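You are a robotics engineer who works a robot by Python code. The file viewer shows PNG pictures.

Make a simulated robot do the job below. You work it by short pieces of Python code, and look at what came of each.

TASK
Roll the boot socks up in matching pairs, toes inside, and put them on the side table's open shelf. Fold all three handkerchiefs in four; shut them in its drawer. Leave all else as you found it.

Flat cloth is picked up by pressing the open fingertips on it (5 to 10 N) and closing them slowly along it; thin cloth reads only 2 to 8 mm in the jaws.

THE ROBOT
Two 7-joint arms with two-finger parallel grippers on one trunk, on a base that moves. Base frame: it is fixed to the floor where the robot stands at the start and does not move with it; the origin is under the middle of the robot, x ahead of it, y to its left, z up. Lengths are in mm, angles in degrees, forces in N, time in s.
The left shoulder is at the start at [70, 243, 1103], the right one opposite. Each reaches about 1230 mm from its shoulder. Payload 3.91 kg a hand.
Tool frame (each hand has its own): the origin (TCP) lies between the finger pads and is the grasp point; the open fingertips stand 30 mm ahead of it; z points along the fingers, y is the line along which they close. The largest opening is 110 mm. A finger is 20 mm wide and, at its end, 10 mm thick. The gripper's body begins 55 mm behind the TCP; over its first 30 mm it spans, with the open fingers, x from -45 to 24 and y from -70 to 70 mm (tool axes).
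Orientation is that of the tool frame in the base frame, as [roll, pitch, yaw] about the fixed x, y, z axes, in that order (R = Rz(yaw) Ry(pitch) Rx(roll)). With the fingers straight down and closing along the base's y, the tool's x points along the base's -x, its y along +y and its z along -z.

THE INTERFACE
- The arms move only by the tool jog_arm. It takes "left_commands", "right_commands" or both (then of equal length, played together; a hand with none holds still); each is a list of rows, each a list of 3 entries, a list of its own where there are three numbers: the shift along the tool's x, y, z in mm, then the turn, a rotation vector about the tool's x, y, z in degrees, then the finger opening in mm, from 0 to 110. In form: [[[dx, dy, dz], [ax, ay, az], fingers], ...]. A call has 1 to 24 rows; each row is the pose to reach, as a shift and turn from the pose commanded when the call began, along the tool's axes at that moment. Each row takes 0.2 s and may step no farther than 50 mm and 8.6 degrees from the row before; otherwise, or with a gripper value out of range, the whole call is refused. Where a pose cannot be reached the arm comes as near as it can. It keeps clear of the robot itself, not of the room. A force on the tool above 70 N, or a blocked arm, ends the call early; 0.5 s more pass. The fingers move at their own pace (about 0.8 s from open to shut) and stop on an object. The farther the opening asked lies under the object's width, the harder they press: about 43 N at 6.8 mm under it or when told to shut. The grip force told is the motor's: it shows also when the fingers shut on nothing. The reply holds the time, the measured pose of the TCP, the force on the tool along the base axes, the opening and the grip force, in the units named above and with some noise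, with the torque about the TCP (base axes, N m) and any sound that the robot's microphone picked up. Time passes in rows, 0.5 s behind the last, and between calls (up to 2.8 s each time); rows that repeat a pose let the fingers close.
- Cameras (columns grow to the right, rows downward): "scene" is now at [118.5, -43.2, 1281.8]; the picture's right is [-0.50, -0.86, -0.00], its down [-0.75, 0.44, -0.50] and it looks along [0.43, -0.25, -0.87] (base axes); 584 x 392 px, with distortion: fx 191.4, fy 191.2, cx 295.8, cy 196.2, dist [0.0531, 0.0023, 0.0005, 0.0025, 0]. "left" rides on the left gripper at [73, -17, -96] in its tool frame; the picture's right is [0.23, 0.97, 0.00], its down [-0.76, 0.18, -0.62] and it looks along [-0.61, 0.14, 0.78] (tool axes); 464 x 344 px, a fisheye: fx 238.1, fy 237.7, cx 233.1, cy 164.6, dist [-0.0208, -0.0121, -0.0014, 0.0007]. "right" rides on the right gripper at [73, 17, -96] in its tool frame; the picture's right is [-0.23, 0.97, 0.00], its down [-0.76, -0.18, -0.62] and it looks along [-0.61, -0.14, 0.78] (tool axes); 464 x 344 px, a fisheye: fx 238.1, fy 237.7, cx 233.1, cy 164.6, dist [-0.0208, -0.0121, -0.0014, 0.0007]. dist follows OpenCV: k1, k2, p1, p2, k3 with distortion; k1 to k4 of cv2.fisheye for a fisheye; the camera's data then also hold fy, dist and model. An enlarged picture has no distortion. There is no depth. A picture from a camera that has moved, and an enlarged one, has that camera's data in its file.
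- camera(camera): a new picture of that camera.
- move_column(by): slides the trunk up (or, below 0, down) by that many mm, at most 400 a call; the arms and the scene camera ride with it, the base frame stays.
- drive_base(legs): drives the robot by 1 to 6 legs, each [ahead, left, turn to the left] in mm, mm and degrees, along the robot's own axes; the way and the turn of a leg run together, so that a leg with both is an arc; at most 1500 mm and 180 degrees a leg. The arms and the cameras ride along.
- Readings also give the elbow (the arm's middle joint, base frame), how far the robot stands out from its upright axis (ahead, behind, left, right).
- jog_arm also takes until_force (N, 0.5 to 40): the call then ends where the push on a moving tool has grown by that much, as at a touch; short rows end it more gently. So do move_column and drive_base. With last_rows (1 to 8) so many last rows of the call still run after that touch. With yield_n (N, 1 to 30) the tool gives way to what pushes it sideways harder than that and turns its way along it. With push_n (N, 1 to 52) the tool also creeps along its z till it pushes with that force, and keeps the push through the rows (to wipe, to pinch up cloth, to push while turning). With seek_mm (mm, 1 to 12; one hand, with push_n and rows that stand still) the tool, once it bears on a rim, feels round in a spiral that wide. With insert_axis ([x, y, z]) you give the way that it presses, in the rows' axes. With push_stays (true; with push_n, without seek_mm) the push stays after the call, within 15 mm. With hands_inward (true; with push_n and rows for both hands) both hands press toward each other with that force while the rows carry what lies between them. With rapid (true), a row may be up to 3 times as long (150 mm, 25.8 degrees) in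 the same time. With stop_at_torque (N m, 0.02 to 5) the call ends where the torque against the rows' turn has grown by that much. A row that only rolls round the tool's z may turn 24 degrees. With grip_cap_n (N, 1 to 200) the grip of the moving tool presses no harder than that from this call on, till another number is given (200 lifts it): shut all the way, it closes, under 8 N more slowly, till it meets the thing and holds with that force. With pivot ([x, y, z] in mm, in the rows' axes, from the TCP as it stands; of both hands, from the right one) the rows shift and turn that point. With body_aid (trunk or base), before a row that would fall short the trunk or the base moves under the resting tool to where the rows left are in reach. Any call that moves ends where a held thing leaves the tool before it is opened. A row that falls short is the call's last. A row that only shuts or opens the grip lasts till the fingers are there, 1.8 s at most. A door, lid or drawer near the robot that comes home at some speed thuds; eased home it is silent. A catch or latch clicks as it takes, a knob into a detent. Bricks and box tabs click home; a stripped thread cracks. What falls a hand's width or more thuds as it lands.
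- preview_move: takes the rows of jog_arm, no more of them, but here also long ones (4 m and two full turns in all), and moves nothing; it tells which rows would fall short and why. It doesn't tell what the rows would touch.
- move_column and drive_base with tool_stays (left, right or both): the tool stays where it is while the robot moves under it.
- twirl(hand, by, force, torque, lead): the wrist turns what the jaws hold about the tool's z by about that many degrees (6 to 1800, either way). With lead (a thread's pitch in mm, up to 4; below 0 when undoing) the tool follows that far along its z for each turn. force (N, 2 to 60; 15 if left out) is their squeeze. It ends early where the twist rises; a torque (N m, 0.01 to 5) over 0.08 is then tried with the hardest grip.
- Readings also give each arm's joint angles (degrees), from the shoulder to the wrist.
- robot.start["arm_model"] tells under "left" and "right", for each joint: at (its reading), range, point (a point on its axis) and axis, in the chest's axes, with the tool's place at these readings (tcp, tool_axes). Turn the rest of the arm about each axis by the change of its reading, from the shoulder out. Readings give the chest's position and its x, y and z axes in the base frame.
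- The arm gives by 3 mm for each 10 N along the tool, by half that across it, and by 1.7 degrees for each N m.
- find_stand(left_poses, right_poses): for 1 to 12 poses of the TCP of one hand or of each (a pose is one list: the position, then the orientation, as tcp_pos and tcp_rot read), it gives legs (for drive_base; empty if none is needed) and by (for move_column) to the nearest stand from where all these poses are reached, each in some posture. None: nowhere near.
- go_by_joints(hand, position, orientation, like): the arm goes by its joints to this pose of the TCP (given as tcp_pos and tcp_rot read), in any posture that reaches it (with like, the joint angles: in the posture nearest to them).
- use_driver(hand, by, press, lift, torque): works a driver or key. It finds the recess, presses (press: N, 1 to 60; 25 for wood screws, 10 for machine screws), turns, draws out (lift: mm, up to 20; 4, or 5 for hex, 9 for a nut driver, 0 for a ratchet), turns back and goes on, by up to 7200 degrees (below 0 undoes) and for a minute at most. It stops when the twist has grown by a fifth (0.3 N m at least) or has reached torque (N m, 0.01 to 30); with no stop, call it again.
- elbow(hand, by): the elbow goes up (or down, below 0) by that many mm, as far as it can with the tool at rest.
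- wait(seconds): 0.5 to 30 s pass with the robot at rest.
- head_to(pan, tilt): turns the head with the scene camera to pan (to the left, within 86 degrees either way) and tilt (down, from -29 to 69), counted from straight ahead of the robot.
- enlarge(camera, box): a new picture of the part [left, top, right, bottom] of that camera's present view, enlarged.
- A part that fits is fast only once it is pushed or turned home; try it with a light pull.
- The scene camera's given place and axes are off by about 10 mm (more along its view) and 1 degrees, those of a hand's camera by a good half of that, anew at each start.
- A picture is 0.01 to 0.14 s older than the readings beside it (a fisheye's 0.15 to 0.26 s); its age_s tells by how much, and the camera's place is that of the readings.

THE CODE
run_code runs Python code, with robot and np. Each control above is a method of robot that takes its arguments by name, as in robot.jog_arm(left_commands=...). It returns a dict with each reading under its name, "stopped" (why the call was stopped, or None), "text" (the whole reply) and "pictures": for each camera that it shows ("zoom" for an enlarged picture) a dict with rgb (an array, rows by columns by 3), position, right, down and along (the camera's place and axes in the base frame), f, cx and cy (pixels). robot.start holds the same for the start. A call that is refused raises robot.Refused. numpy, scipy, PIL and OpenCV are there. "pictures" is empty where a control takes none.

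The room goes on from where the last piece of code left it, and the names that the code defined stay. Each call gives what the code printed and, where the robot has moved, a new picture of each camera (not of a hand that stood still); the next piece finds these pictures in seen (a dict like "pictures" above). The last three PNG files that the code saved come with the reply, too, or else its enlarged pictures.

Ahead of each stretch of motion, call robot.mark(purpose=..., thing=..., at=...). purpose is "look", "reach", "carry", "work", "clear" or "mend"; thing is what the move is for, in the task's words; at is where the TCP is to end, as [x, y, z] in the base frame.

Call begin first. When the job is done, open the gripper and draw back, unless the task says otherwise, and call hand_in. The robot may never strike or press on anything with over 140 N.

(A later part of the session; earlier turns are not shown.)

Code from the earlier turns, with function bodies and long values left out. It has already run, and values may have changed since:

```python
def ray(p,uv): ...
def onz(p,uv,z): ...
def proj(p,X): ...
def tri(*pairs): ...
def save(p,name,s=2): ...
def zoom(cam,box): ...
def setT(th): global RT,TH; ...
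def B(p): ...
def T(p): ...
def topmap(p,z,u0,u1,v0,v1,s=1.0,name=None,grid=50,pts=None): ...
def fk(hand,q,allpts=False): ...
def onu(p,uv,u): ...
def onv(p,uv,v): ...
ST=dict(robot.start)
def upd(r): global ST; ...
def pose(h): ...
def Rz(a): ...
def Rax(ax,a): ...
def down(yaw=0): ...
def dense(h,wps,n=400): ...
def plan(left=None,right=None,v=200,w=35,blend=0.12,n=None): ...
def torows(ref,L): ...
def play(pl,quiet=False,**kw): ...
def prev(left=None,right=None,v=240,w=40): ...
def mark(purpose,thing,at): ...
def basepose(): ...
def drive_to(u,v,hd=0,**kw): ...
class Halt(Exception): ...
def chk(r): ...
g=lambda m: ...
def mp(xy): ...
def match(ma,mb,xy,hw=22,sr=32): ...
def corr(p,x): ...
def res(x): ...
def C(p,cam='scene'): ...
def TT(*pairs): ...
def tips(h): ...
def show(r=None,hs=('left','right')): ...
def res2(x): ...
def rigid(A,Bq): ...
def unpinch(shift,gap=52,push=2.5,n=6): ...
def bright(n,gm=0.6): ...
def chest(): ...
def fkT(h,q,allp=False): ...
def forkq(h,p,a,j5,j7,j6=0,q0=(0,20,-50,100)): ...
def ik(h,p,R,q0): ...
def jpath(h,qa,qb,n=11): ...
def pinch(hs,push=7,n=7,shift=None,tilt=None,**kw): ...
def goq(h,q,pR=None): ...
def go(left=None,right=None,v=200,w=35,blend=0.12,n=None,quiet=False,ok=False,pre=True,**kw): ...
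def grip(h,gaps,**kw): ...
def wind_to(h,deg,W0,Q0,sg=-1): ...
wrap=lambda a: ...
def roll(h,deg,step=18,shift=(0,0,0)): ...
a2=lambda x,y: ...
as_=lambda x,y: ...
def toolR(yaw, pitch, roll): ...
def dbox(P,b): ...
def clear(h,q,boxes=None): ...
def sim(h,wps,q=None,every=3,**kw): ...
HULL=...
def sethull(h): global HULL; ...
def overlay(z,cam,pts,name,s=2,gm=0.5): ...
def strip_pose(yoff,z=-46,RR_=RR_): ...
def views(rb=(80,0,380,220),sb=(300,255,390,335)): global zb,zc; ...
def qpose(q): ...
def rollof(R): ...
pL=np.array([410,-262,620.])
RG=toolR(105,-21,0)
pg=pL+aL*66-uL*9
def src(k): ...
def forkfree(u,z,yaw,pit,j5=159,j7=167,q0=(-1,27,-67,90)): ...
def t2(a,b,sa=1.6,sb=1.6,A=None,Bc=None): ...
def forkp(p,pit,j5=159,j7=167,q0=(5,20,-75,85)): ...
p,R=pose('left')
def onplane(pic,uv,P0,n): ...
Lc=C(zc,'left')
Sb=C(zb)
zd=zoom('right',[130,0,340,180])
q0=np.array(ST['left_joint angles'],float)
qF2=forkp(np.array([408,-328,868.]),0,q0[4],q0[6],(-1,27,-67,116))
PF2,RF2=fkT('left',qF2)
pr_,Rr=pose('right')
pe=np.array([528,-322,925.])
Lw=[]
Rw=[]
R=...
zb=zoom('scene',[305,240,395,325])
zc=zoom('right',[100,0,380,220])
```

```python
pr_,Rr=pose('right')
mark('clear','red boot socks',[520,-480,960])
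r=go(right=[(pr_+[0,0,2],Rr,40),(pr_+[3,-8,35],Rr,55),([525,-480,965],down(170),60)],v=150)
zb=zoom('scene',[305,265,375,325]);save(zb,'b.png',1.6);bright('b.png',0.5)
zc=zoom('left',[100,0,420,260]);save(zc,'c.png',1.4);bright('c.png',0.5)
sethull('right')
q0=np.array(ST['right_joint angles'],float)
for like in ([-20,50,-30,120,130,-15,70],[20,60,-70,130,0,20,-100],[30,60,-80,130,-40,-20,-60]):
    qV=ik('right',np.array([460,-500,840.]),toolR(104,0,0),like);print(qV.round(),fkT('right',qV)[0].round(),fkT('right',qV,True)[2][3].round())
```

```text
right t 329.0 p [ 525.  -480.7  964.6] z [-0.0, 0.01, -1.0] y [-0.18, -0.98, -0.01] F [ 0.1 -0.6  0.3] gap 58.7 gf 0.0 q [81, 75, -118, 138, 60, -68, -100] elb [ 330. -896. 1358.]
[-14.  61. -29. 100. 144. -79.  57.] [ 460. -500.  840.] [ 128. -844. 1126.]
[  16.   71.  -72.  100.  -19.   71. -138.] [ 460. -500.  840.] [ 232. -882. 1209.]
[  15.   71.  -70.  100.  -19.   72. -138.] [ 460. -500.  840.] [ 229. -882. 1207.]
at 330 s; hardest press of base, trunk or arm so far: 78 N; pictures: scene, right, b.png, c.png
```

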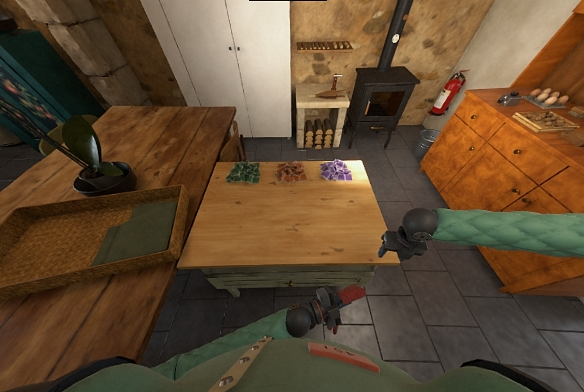

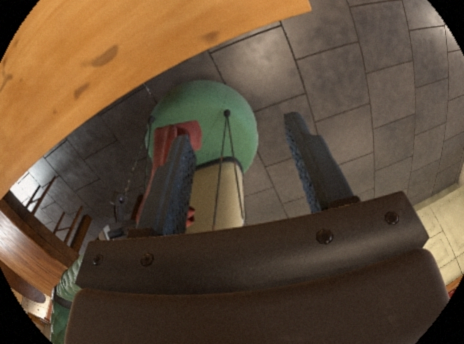

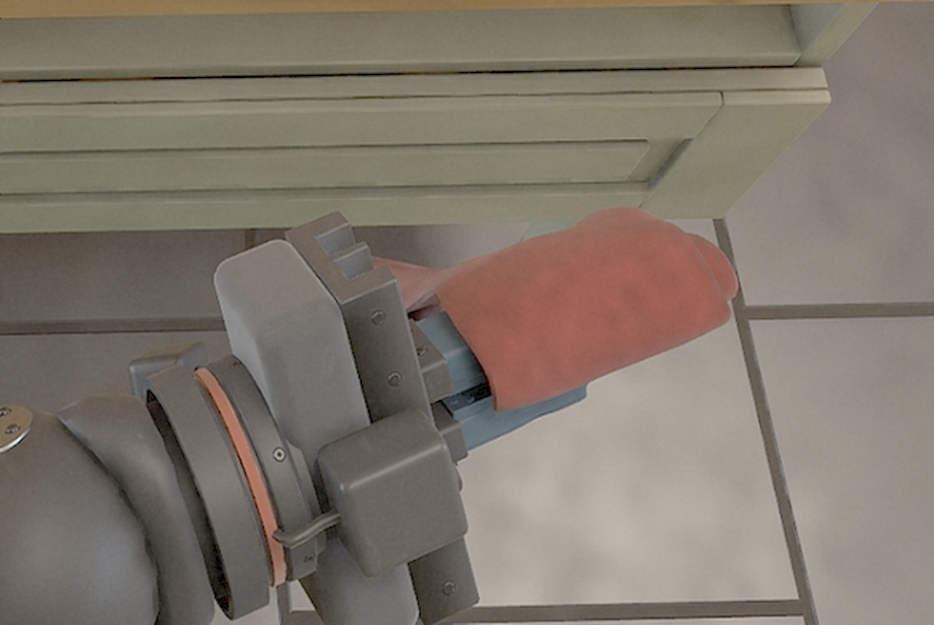

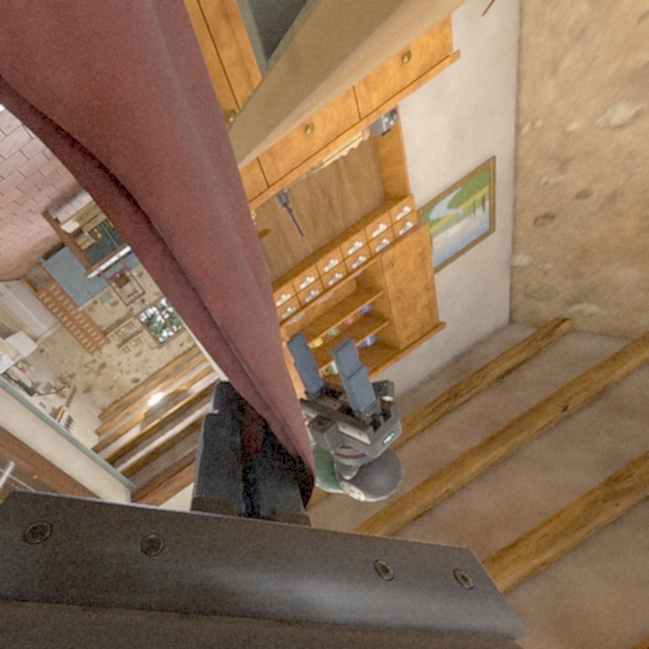

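```python
qV=ik('right',np.array([455,-505,845.]),toolR(106,0,0),[-20,50,-30,120,130,-15,70]);print(qV.round())
for t in np.linspace(0,1,11):
    q=q0*(1-t)+qV*t;c,pts=clear('right',q);P,R=fkT('right',q);print(round(t,1),P.round(),(P+30*R[:,2]).round(),pts[3].round(),c)
```

```text
[-13.  62. -30. 100. 144. -81.  57.]
0.0 [ 523. -478.  968.] [ 523. -478.  938.] [ 332. -895. 1359.] [(243, 'hand', 'top'), (282, 'hand', 'sideR')]
0.1 [ 516. -471.  945.] [ 511. -470.  915.] [ 337. -890. 1333.] [(213, 'hand', 'top'), (262, 'hand', 'sideR')]
0.2 [ 507. -462.  925.] [ 498. -459.  896.] [ 337. -885. 1304.] [(180, 'hand', 'top'), (237, 'hand', 'sideR')]
0.3 [ 498. -452.  908.] [ 485. -446.  881.] [ 331. -881. 1274.] [(146, 'hand', 'top'), (198, 'hand', 'sideR')]
0.4 [ 488. -442.  894.] [ 473. -432.  870.] [ 318. -876. 1244.] [(114, 'hand', 'top'), (164, 'hand', 'sideR')]
0.5 [ 480. -434.  883.] [ 463. -421.  862.] [ 300. -871. 1216.] [(89, 'hand', 'top'), (144, 'hand', 'sideR')]
0.6 [ 474. -431.  874.] [ 456. -414.  857.] [ 276. -866. 1190.] [(64, 'hand', 'top'), (132, 'hand', 'sideR')]
0.7 [ 469. -434.  866.] [ 451. -414.  854.] [ 246. -862. 1167.] [(57, 'hand', 'top'), (110, 'wrist', 'top')]
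0.8 [ 465. -447.  859.] [ 449. -423.  851.] [ 212. -857. 1150.] [(60, 'hand', 'top'), (75, 'wrist', 'top')]
0.9 [ 461. -470.  852.] [ 449. -443.  849.] [ 173. -853. 1138.] [(51, 'hand', 'top'), (51, 'wrist', 'top')]
1.0 [ 455. -505.  845.] [ 447. -476.  845.] [ 131. -848. 1133.] [(39, 'hand', 'top'), (65, 'wrist', 'top')]
at 330 s; hardest press of base, trunk or arm so far: 78 N; pictures: none, as the robot has not moved
```

```python
qV=ik('right',np.array([455,-545,845.]),toolR(104,0,0),qV)
print([ (clear('right',q0*(1-t)+qV*t)[0][0][0],fkT('right',q0*(1-t)+qV*t)[0][1].round()) for t in np.linspace(0,1,8)])
mark('reach','red boot socks',[455,-545,845])
r=goq('right',qV)
mark('work','red boot socks',pose('left')[0])
r=roll('left',200)
views((150,0,340,170),(315,260,385,320))
```

```text
[(243, np.float64(-478.0)), (197, np.float64(-472.0)), (147, np.float64(-463.0)), (102, np.float64(-454.0)), (67, np.float64(-451.0)), (57, np.float64(-462.0)), (53, np.float64(-492.0)), (42, np.float64(-545.0))]
right t 336.7 p [ 455.2 -544.7  845. ] z [-0.24, 0.97, 0.0] y [0.97, 0.24, 0.0] F [-0.2 -0.8  0.5] gap 58.7 gf 0.2 q [-16, 64, -27, 99, 147, -82, 55] elb [ 121. -860. 1151.]
left t 339.7 p [ 409.8 -327.3  868.8] z [0.35, -0.94, 0.0] y [-0.42, -0.16, -0.89] F [-0.1 -0.2 -1.4] gap 3.6 gf 43.2 q [-12, 22, -56, 116, 90, -10, 29] elb [ 85. 283. 899.]
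["left joints allow a turn about the tool's z of: [360.0, -140.0]"]
at 340 s; hardest press of base, trunk or arm so far: 78 N; pictures: scene, right, left, c.png, b.png
```

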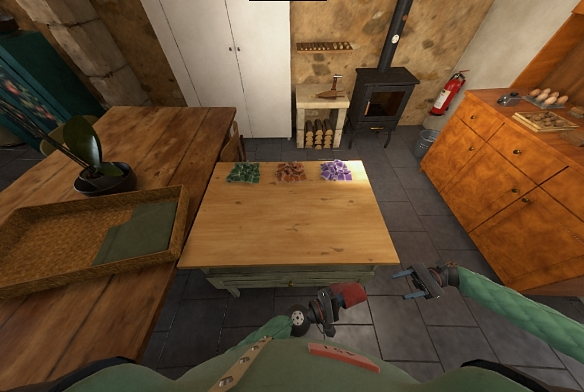

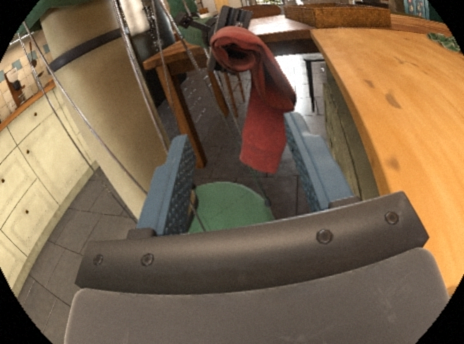

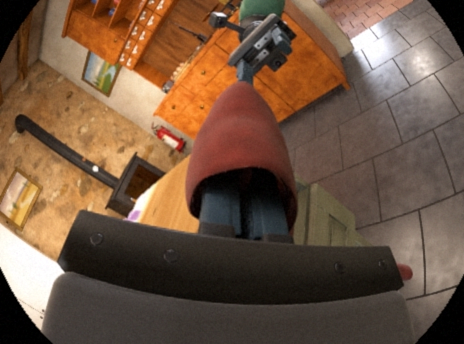

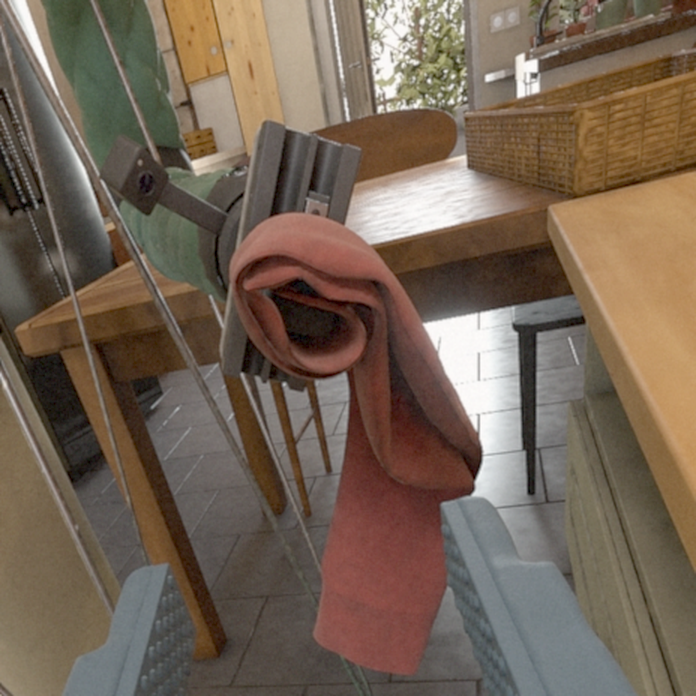

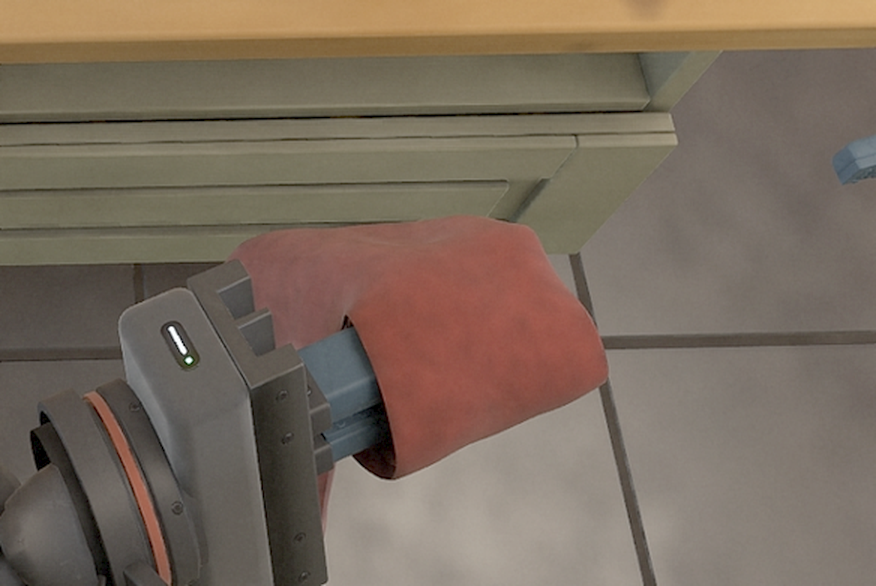

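```python
r=roll('left',100)
views((170,0,320,150),(315,265,380,320))
```

```text
left t 342.6 p [ 409.  -327.1  868.3] z [0.34, -0.94, 0.01] y [0.9, 0.33, -0.29] F [-0.3 -0.  -1.5] gap 3.6 gf 42.9 q [-11, 23, -58, 116, 93, -9, -73] elb [ 97. 290. 900.]
["left joints allow a turn about the tool's z of: [360.0, -310.0]"]
at 343 s; hardest press of base, trunk or arm so far: 78 N; pictures: scene, left, c.png, b.png
```

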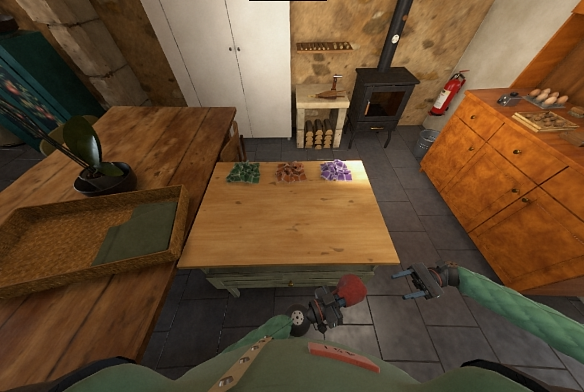

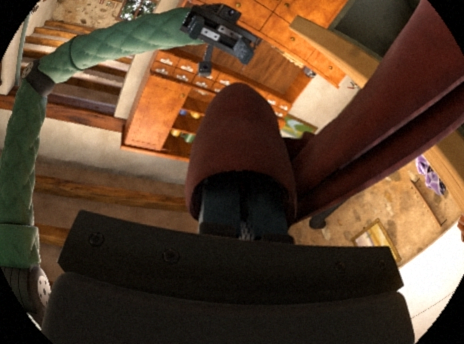

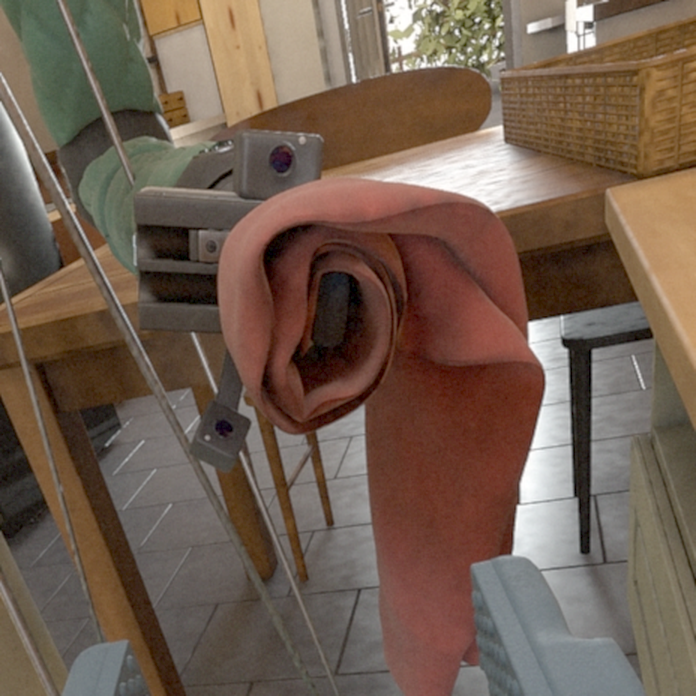

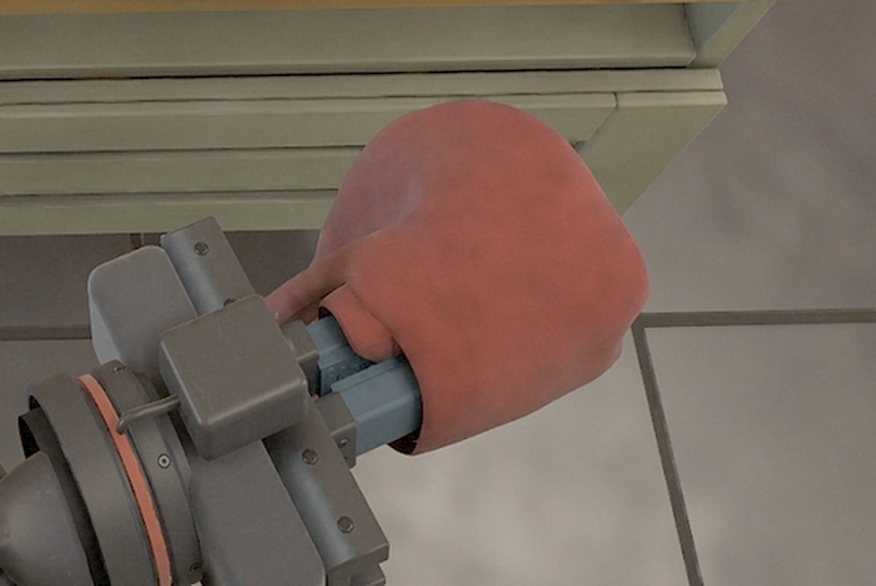

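```python
pm,Rm=pose('left');y0,pi0,r0=rollof(Rm);print(y0,pi0,r0)
qD=forkp(np.array([412,-275,615.]),22,0,0);PD,RD_=fkT('left',qD);yD=rollof(RD_)[0];print(qD.round(),yD)
qU=forkp(pm,0,0,0,(-1,27,-67,116))
Lw=[];Rw=[];pr_,Rr=pose('right')
for t in(0.25,0.5,0.75,1):
    P,R=fkT('left',qU*(1-t)+qD*t);y,pi_,_=rollof(R);Lw.append((P,toolR(y,pi_,r0+25*t*t),0))
    Rw.append((pr_+(np.array([468,-490,560.])-pr_)*t+[-12*np.sin(np.pi*t),0,0],toolR(104,-12*t,0),60+30*t))
sethull('left');sim('left',Lw,every=4);sethull('right');sim('right',Rw,every=3)
r=go(Lw,Rw,v=170)
r=roll('left',90)
views((150,0,340,190),(295,275,370,340))
```

```text
-69.85194627882316 -0.32159080729556233 163.0029522824129
[  3.  27. -74.  93.   0.   0.   0.] -71.7782655295541
0 [ 409. -327.  859.] [-10, 23, -58, 115, 91, -8, -70] elb [103. 289. 899.] [(85, 'upper', 'dining'), (111, 'hand', 'top')] err 0.0
4 [ 410. -309.  718.] [-8, 24, -60, 103, 87, -9, -76] elb [122. 291. 897.] [(82, 'upper', 'dining'), (88, 'hand', 'top')] err 0.0
8 [ 412. -275.  615.] [-5, 24, -62, 93, 86, -8, -90] elb [145. 294. 897.] [(80, 'upper', 'dining'), (120, 'hand', 'top')] err 0.0
0 [ 454. -543.  836.] [-15, 62, -28, 97, 146, -83, 55] elb [ 123. -853. 1139.] [(34, 'hand', 'top'), (92, 'hand', 'sideR')] err 0.0
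3 [ 450. -524.  738.] [-10, 52, -33, 84, 142, -90, 51] elb [ 132. -796. 1057.] [(12, 'hand', 'top'), (71, 'hand', 'sideR')] err 0.0
6 [ 457. -503.  629.] [-2, 40, -38, 63, 138, -99, 45] elb [ 175. -715.  977.] [(45, 'hand', 'top'), (54, 'hand', 'case')] err 0.0
9 [ 468. -490.  560.] [5, 31, -41, 44, 135, -108, 38] elb [ 233. -643.  934.] [(31, 'hand', 'case'), (44, 'hand', 'sideR')] err 0.0
left t 347.6 p [ 411.8 -274.2  614.9] z [0.29, -0.88, -0.38] y [0.96, 0.26, 0.13] F [-0.2 -0.1 -1.7] gap 3.6 gf 43.3 q [-6, 24, -61, 93, 86, -9, -90] elb [138. 295. 897.]
right t 347.6 p [ 467.2 -490.3  560.3] z [-0.24, 0.95, 0.21] y [0.97, 0.25, -0.0] F [-0.1 -0.6  0.9] gap 89.7 gf 0.1 q [4, 32, -39, 45, 134, -108, 38] elb [ 225. -646.  934.]
left t 349.5 p [ 412.5 -274.5  615.1] z [0.29, -0.88, -0.38] y [-0.01, -0.4, 0.92] F [-0.3 -0.  -1.2] gap 3.6 gf 42.5 q [2, 27, -73, 93, 66, -1, -154] elb [200. 318. 906.]
["left joints allow a turn about the tool's z of: [250.0, -330.0]"]
at 350 s; hardest press of base, trunk or arm so far: 78 N; pictures: scene, right, left, c.png, b.png
```

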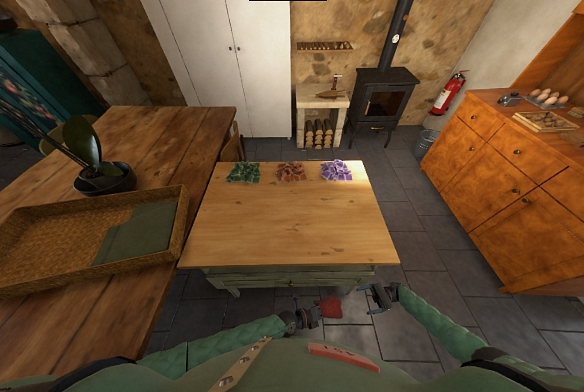

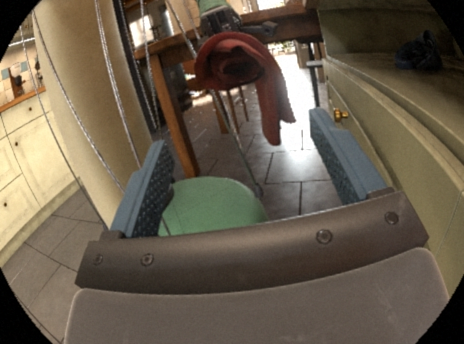

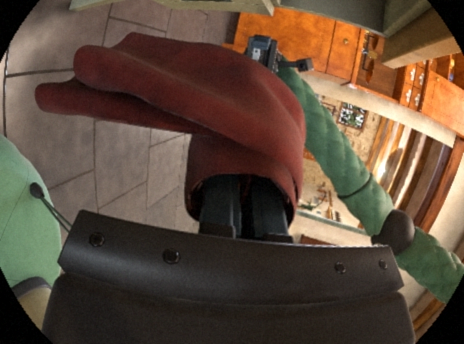

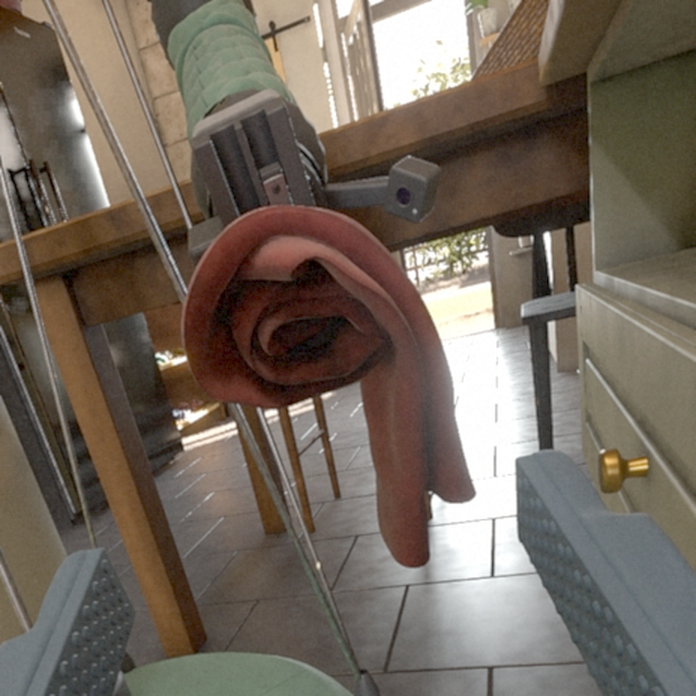

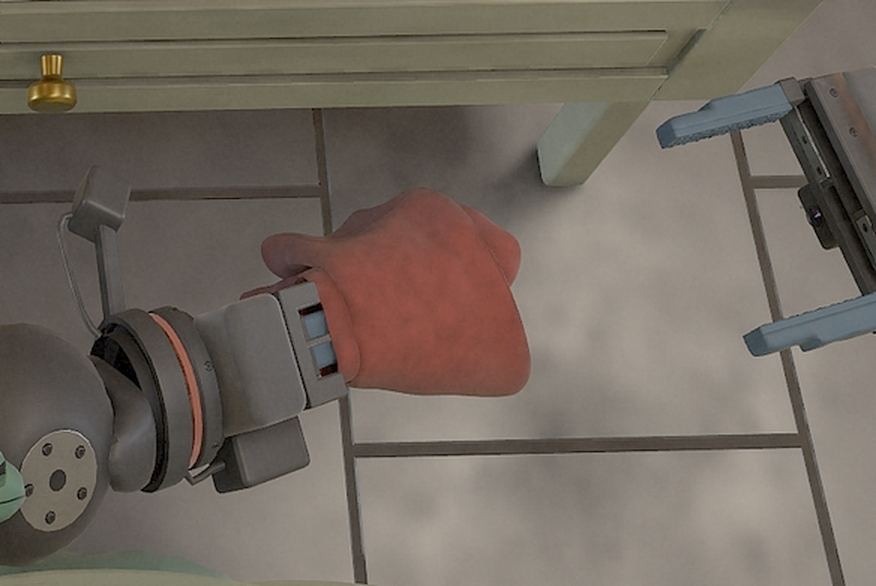

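```python
p,R=pose('left');aL=R[:,2];nL=np.cross([0,0,1],aL);nL/=np.linalg.norm(nL);uL=np.cross(aL,nL);print(aL,nL,uL)
F_=np.array([nL,uL,aL])
Rc=C(zc,'right')
for nm,uv,z in(('cuff in',(405,565),30),('cuff out',(470,497),40),('top',(290,207),70),('left',(185,330),70),('bottom',(280,405),60),('right',(450,380),40),('core',(305,335),30)):
    print(nm,(F_@(onplane(Rc,np.array(uv)/1.5,p+aL*z,aL)-p)).round())
Sb=C(zb)
for uv in((528,380),(520,255),(355,385),(262,250),(245,295)):
    print(uv,[(F_@(onplane(Sb,np.array(uv)/1.5,p+uL*h,uL)-p)).round().tolist() for h in(0,-90)])
```

```text
[ 0.3 -0.9 -0.4] [ 0.9  0.3 -0. ] [ 0.1 -0.4  0.9]
cuff in [  32. -158.   30.]
cuff out [  68. -109.   40.]
top [ 3. 54. 70.]
left [-42.  25.  70.]
bottom [-16. -19.  60.]
right [ 60. -39.  40.]
core [ 1. -7. 30.]
(528, 380) [[-44.0, 0.0, 75.0], [-36.0, -90.0, 140.0]]
(520, 255) [[7.0, -0.0, 101.0], [20.0, -90.0, 169.0]]
(355, 385) [[-23.0, 0.0, -18.0], [-12.0, -90.0, 37.0]]
(262, 250) [[43.0, -0.0, -41.0], [60.0, -90.0, 12.0]]
(245, 295) [[26.0, 0.0, -58.0], [42.0, -90.0, -7.0]]
at 350 s; hardest press of base, trunk or arm so far: 78 N; pictures: none, as the robot has not moved
```

```python
r=roll('left',125)
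views((165,0,325,160),(300,280,365,335))
```

```text
left t 352.9 p [ 412.5 -274.3  615.5] z [0.29, -0.88, -0.38] y [-0.78, 0.02, -0.63] F [-0.5 -0.2 -1.2] gap 3.6 gf 42.8 q [3, 27, -74, 94, -38, 0, -174] elb [209. 320. 908.]
["left joints allow a turn about the tool's z of: [120.0, -360.0]"]
at 353 s; hardest press of base, trunk or arm so far: 78 N; pictures: scene, left, c.png, b.png
```

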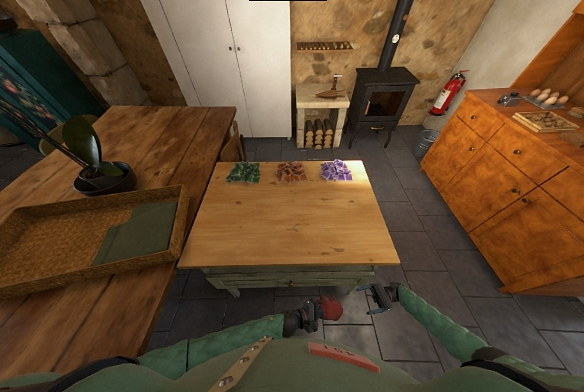

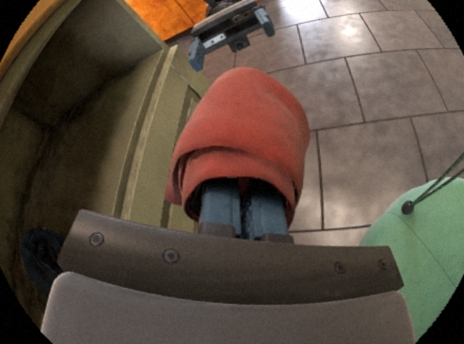

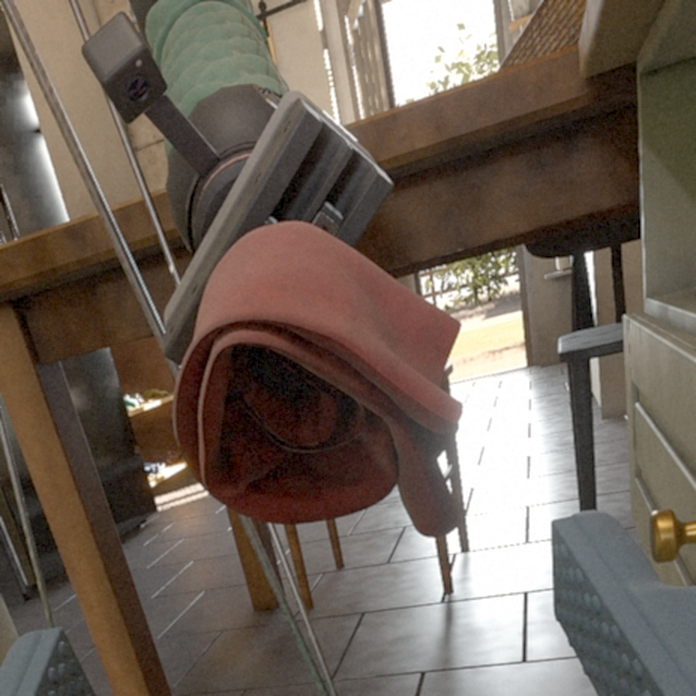

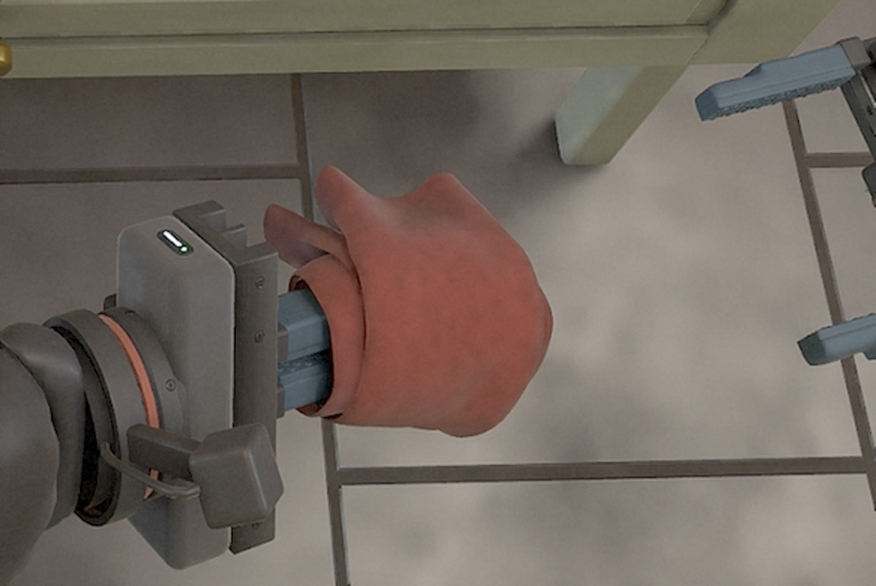

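```python
p,R=pose('left');Rc=C(zc,'right');Sb=C(zb)
def cc(a,b): 
    X,e=TT((Rc,np.array(a)/1.5),(Sb,np.array(b)/1.5));return (F_@(X-p)).round(),e.round(1)
print('cuff outer corner',cc((460,412),(447,175)));print('cuff inner corner',cc((459,323),(327,168)))
print('top edge',cc((250,322),(548,320)),cc((195,352),(500,415)))
for nm,uv,z in(('left',(175,420),65),('bottom',(290,522),70),('bl',(215,495),70),('right',(398,470),65),('top',(250,322),65),('tr',(350,355),55)):
    print(nm,(F_@(onplane(Rc,np.array(uv)/1.5,p+aL*z,aL)-p)).round())
pL=p.copy();pg=pL+aL*68-uL*3-nL*3
RG=toolR(104,-21,0)
Rw=[(pg+aL*85+nL*6,RG@Rz(-30),110),(pg+aL*50,RG@Rz(-52),110),(pg,RG@Rz(-52),110)]
sethull('right');sim('right',Rw,every=2);prev(right=Rw)
```

```text
Traceback (most recent call last):
  File "code143", line 4, in <module>
    print('cuff outer corner',cc((460,412),(447,175)));print('cuff inner corner',cc((459,323),(327,168)))
                              ~~^^^^^^^^^^^^^^^^^^^^^
  File "code143", line 3, in cc
    X,e=TT((Rc,np.array(a)/1.5),(Sb,np.array(b)/1.5));return (F_@(X-p)).round(),e.round(1)
                                                                                ^^^^^^^
AttributeError: 'list' object has no attribute 'round'. Did you mean: 'count'?
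at 353 s; hardest press of base, trunk or arm so far: 78 N; pictures: none, as the robot has not moved
```

```python
def cc(a,b): 
    X,e=TT((Rc,np.array(a)/1.5),(Sb,np.array(b)/1.5));return (F_@(X-p)).round(),np.round(e,1)
print('cuff outer corner',cc((460,412),(447,175)));print('cuff inner corner',cc((459,323),(327,168)))
print('top edge',cc((250,322),(548,320)),cc((195,352),(500,415)))
for nm,uv,z in(('left',(175,420),65),('bottom',(290,522),70),('bl',(215,495),70),('right',(398,470),65),('top',(250,322),65),('tr',(350,355),55)):
    print(nm,(F_@(onplane(Rc,np.array(uv)/1.5,p+aL*z,aL)-p)).round())
pL=p.copy();pg=pL+aL*68-uL*3-nL*3
RG=toolR(104,-21,0)
Rw=[(pg+aL*85+nL*6,RG@Rz(-30),110),(pg+aL*50,RG@Rz(-52),110),(pg,RG@Rz(-52),110)]
sethull('right');sim('right',Rw,every=2);prev(right=Rw)
```

```text
cuff outer corner (array([45., -9., 79.]), array([0.5, 0.5]))
cuff inner corner (array([60., -8., 21.]), array([0.2, 0.2]))
top edge (array([-18.,  30.,  70.]), array([5.8, 5.8])) (array([-40.,  14.,  40.]), array([7., 7.]))
left [-43.   5.  65.]
bottom [-15. -40.  70.]
bl [-38. -22.  70.]
right [ 26. -33.  65.]
top [-12.  29.  65.]
tr [17.  7. 55.]
0 [ 467. -486.  560.] [5, 31, -39, 44, 134, -109, 37] elb [ 231. -637.  932.] [(32, 'hand', 'case'), (46, 'hand', 'sideR')] err 0.0
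2 [ 464. -454.  558.] [4, 28, -37, 44, 134, -110, 26] elb [ 226. -616.  920.] [(32, 'hand', 'case'), (48, 'wrist', 'case')] err 0.0
4 [ 460. -418.  556.] [3, 25, -36, 43, 134, -111, 13] elb [ 223. -590.  908.] [(35, 'hand', 'case'), (35, 'wrist', 'case')] err 0.0
6 [ 452. -394.  561.] [1, 24, -34, 46, 133, -111, 1] elb [ 208. -580.  902.] [(40, 'wrist', 'case'), (45, 'fore', 'case')] err 0.0
8 [ 439. -364.  574.] [-2, 24, -32, 53, 132, -107, -7] elb [ 177. -579.  901.] [(53, 'wrist', 'case'), (58, 'fore', 'case')] err 0.0
10 [ 429. -334.  587.] [-5, 24, -31, 58, 132, -104, -6] elb [ 155. -578.  900.] [(63, 'wrist', 'case'), (68, 'fore', 'case')] err 0.0
every row is in reach
at 353 s; hardest press of base, trunk or arm so far: 78 N; pictures: scene
```

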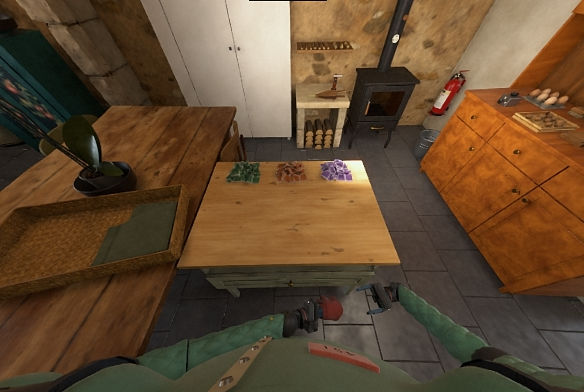

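```python
pg=pL+aL*67-uL*4-nL*4
RGr=RG@Rz(-45)
Rw=[(pg+aL*90+nL*4+uL*4,RG@Rz(-32),110),(pg+aL*50+uL*2,RGr,110),(pg,RGr,110)]
mark('reach','red boot socks',pg)
r=go(right=Rw,v=110)
zc=zoom('right',[90,10,390,240]);save(zc,'c.png',1.4);bright('c.png',0.5)
zb=zoom('scene',[300,280,365,335]);save(zb,'b.png',1.5);bright('b.png')
```

```text
right t 356.0 p [ 428.4 -333.1  587. ] z [-0.22, 0.91, 0.36] y [0.75, -0.08, 0.66] F [-0.2 -0.8  0.7] gap 109.8 gf 0.2 q [-5, 24, -32, 59, 132, -103, 1] elb [ 151. -583.  900.]
at 356 s; hardest press of base, trunk or arm so far: 78 N; pictures: scene, right, c.png, b.png
```

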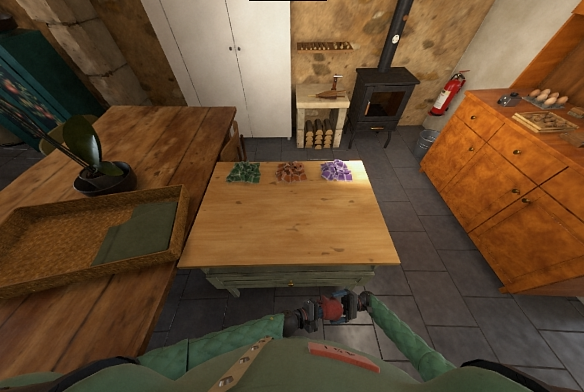

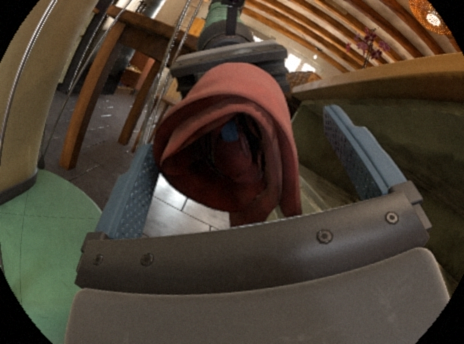

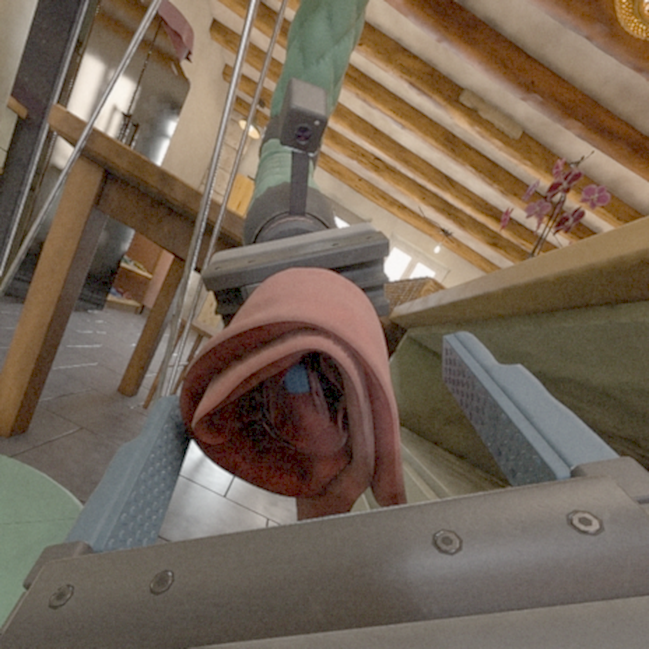

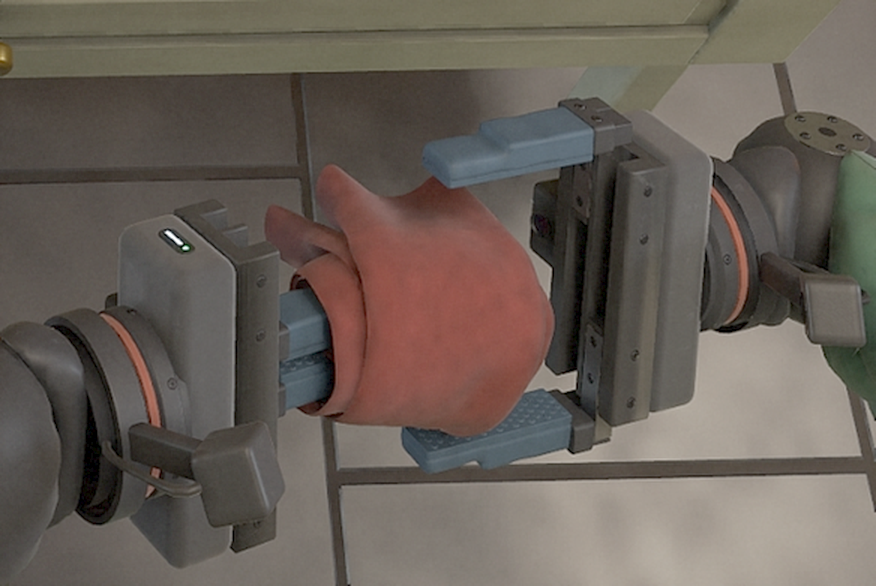

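```python
r=grip('right',[85,60,40,25,12,0,0])
zc=zoom('right',[100,20,380,240]);save(zc,'c.png',1.4);bright('c.png',0.45)
zb=zoom('scene',[300,280,365,335]);save(zb,'b.png',1.5);bright('b.png')
```

```text
left t 359.1 p [ 412.6 -272.9  616.3] z [0.29, -0.88, -0.38] y [-0.78, 0.02, -0.63] F [1.  4.7 4.6] gap 3.6 gf 42.5 q [3, 28, -74, 94, -38, 0, -174] elb [211. 321. 908.]
right t 359.1 p [ 427.9 -334.8  585. ] z [-0.23, 0.91, 0.35] y [0.75, -0.07, 0.66] F [-1.2 -5.5  0.8] gap 18.8 gf 39.9 q [-5, 24, -32, 59, 131, -103, 1] elb [ 152. -582.  900.]
at 359 s; hardest press of base, trunk or arm so far: 78 N; pictures: scene, right, c.png, b.png
```

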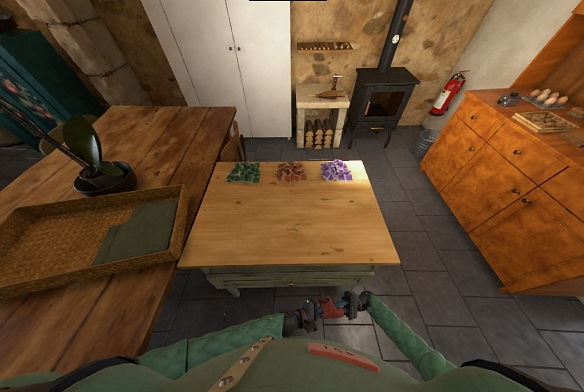

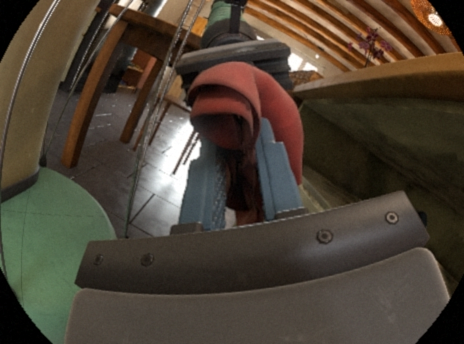

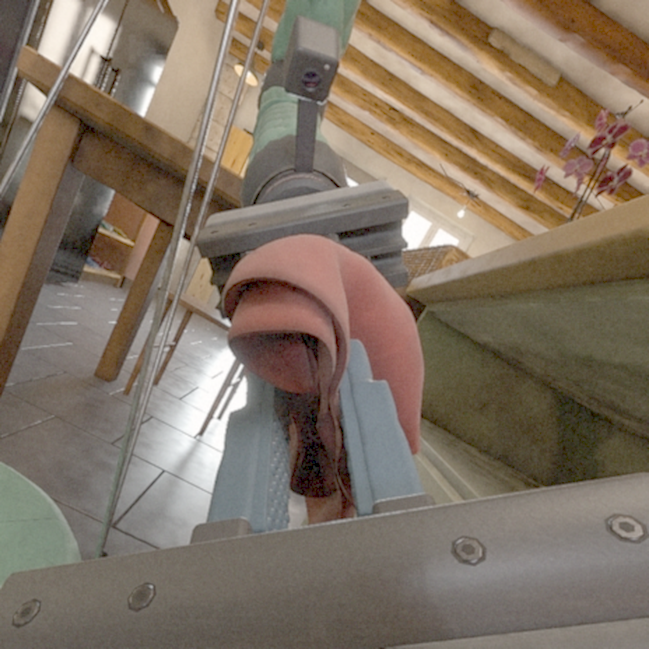

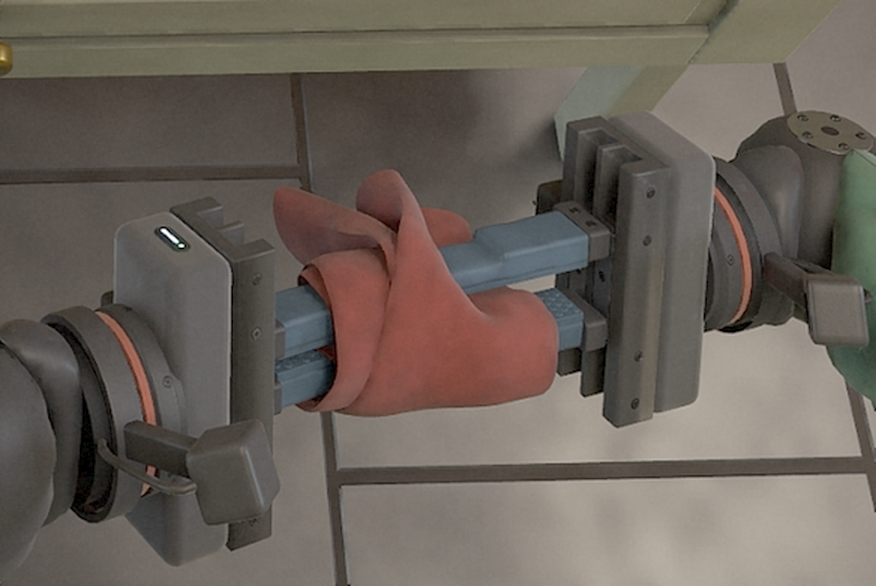

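```python
pm,RL=pose('left');pm=pL.copy()
mark('clear','red boot socks',pL-aL*100)
Ll=[(pm-aL*d,RL@Rz(a),g_) for d,a,g_ in ((4,0,12),(7,-3,12),(9,-8,12),(13,-13,12),(20,-17,12),(28,-20,12),(36,-20,12),(42,-20,12),(44,-20,12))]
r=play({'left':Ll});chk(r);show(None,('right',))
zb=zoom('scene',[292,280,365,340]);save(zb,'b.png',1.5);bright('b.png')
zc=zoom('left',[120,10,380,260]);save(zc,'c.png',1.4);bright('c.png',0.5)
```

```text
left t 361.3 p [ 399.4 -236.9  630.8] z [0.29, -0.88, -0.38] y [-0.92, -0.14, -0.36] F [-0.  -0.4 -1. ] gap 11.5 gf 0.1 q [2, 32, -73, 98, -30, 0, -163] elb [197. 356. 924.]
right t 361.3 p [ 428.5 -332.6  586.7] z [-0.22, 0.91, 0.36] y [0.75, -0.07, 0.66] F [-0.7 -0.2  0.8] gap 10.8 gf 42.1 q [-5, 24, -32, 59, 132, -103, 1] elb [ 151. -582.  900.]
at 362 s; hardest press of base, trunk or arm so far: 78 N; pictures: scene, right, left, b.png, c.png
```

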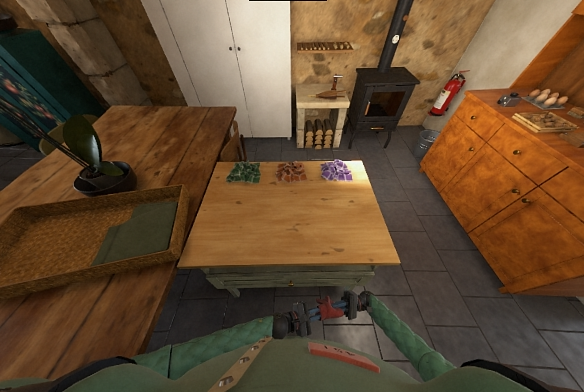

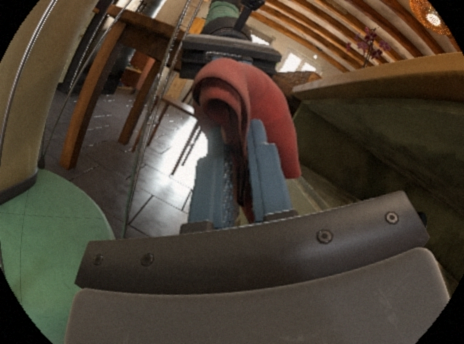

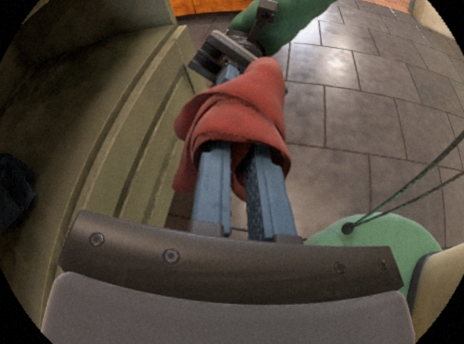

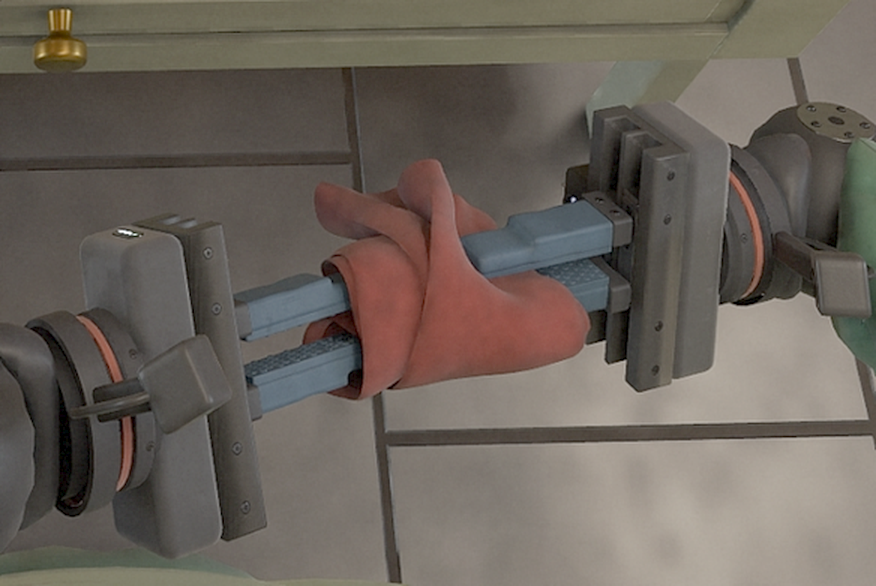

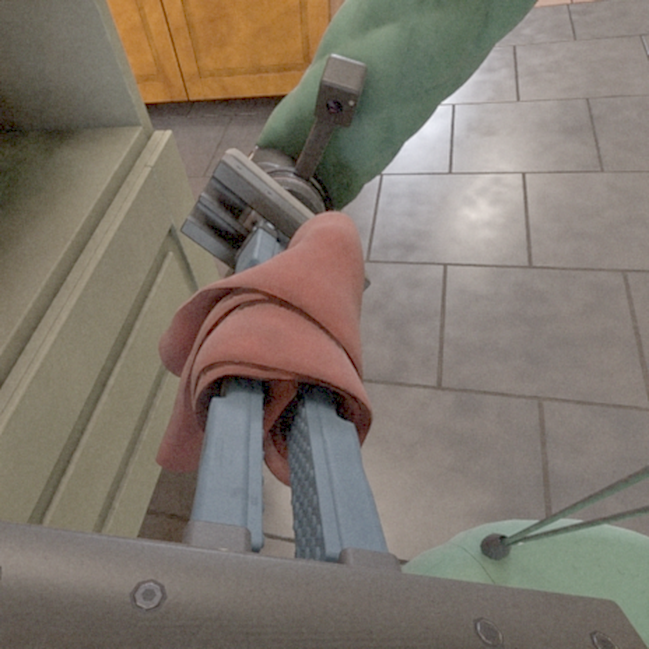

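```python
pm,Rm=pose('left')
r=go([(pm-aL*48,Rm,12),(pm-aL*75+[0,0,20],Rm,30)],v=90)
zb=zoom('scene',[292,280,365,340]);save(zb,'b.png',1.5);bright('b.png')
zc=zoom('left',[150,30,330,210]);save(zc,'c.png',1.4);bright('c.png',0.5)
sethull('right')
RS=toolR(42,13,-25)
Rw=[(np.array([455,-370,606.]),toolR(78,-3,-35),0),(np.array([510,-320,612.]),RS,0),(np.array([600,-305,606.]),RS,0),(np.array([690,-325,603.]),RS,0),(np.array([708,-345,600.]),toolR(42,16,28),0)]
q=sim('right',Rw,every=2)
```

```text
left t 363.8 p [ 376.9 -170.5  678.8] z [0.29, -0.88, -0.38] y [-0.92, -0.15, -0.36] F [-0.4  0.2 -0.9] gap 30.7 gf 0.0 q [-1, 40, -72, 107, -30, -1, -161] elb [180. 426. 968.]
0 [ 430. -334.  588.] [-5, 24, -31, 59, 132, -102, 2] elb [ 149. -581.  902.] [(67, 'wrist', 'case'), (72, 'fore', 'case')] err 0.0
2 [ 440. -349.  595.] [-10, 26, -27, 66, 134, -90, 6] elb [ 110. -603.  915.] [(86, 'hand', 'case'), (89, 'wrist', 'case')] err 0.0
4 [ 452. -363.  603.] [-15, 28, -23, 74, 134, -76, 11] elb [  67. -621.  931.] [(99, 'hand', 'case'), (113, 'hand', 'top')] err 0.0
6 [ 468. -358.  607.] [-20, 27, -19, 80, 135, -62, 16] elb [  31. -615.  937.] [(100, 'hand', 'case'), (103, 'hand', 'top')] err 0.0
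8 [ 487. -341.  609.] [-23, 25, -17, 85, 135, -48, 20] elb [   0. -593.  936.] [(95, 'hand', 'top'), (100, 'hand', 'case')] err 0.0
10 [ 509. -325.  611.] [-25, 22, -16, 89, 134, -34, 24] elb [ -17. -569.  932.] [(85, 'hand', 'top'), (98, 'hand', 'case')] err 0.0
12 [ 566. -311.  608.] [-20, 21, -19, 88, 133, -27, 28] elb [  21. -560.  915.] [(51, 'hand', 'top'), (58, 'hand', 'case')] err 0.0
14 [ 642. -315.  605.] [-12, 21, -21, 82, 132, -26, 31] elb [  90. -560.  900.] [(13, 'hand', 'top'), (14, 'hand', 'case')] err 0.0
16 [ 689. -327.  603.] [-7, 22, -23, 78, 134, -26, 38] elb [ 135. -568.  898.] [(13, 'hand', 'case'), (13, 'hand', 'top')] err 0.0
18 [ 696. -332.  602.] [-6, 24, -26, 78, 138, -24, 49] elb [ 148. -584.  904.] [(15, 'hand', 'case'), (15, 'hand', 'top')] err 0.0
20 [ 701. -337.  601.] [-4, 26, -29, 78, 143, -23, 60] elb [ 161. -601.  911.] [(15, 'hand', 'case'), (19, 'hand', 'top')] err 0.0
22 [ 706. -342.  600.] [-2, 28, -32, 77, 148, -21, 71] elb [ 174. -617.  919.] [(13, 'hand', 'case'), (25, 'fore', 'top')] err 0.0
24 [ 708. -345.  600.] [-1, 29, -34, 77, 151, -21, 77] elb [ 181. -624.  923.] [(8, 'hand', 'case'), (23, 'fore', 'top')] err 0.0
at 364 s; hardest press of base, trunk or arm so far: 78 N; pictures: scene, left, b.png, c.png
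```

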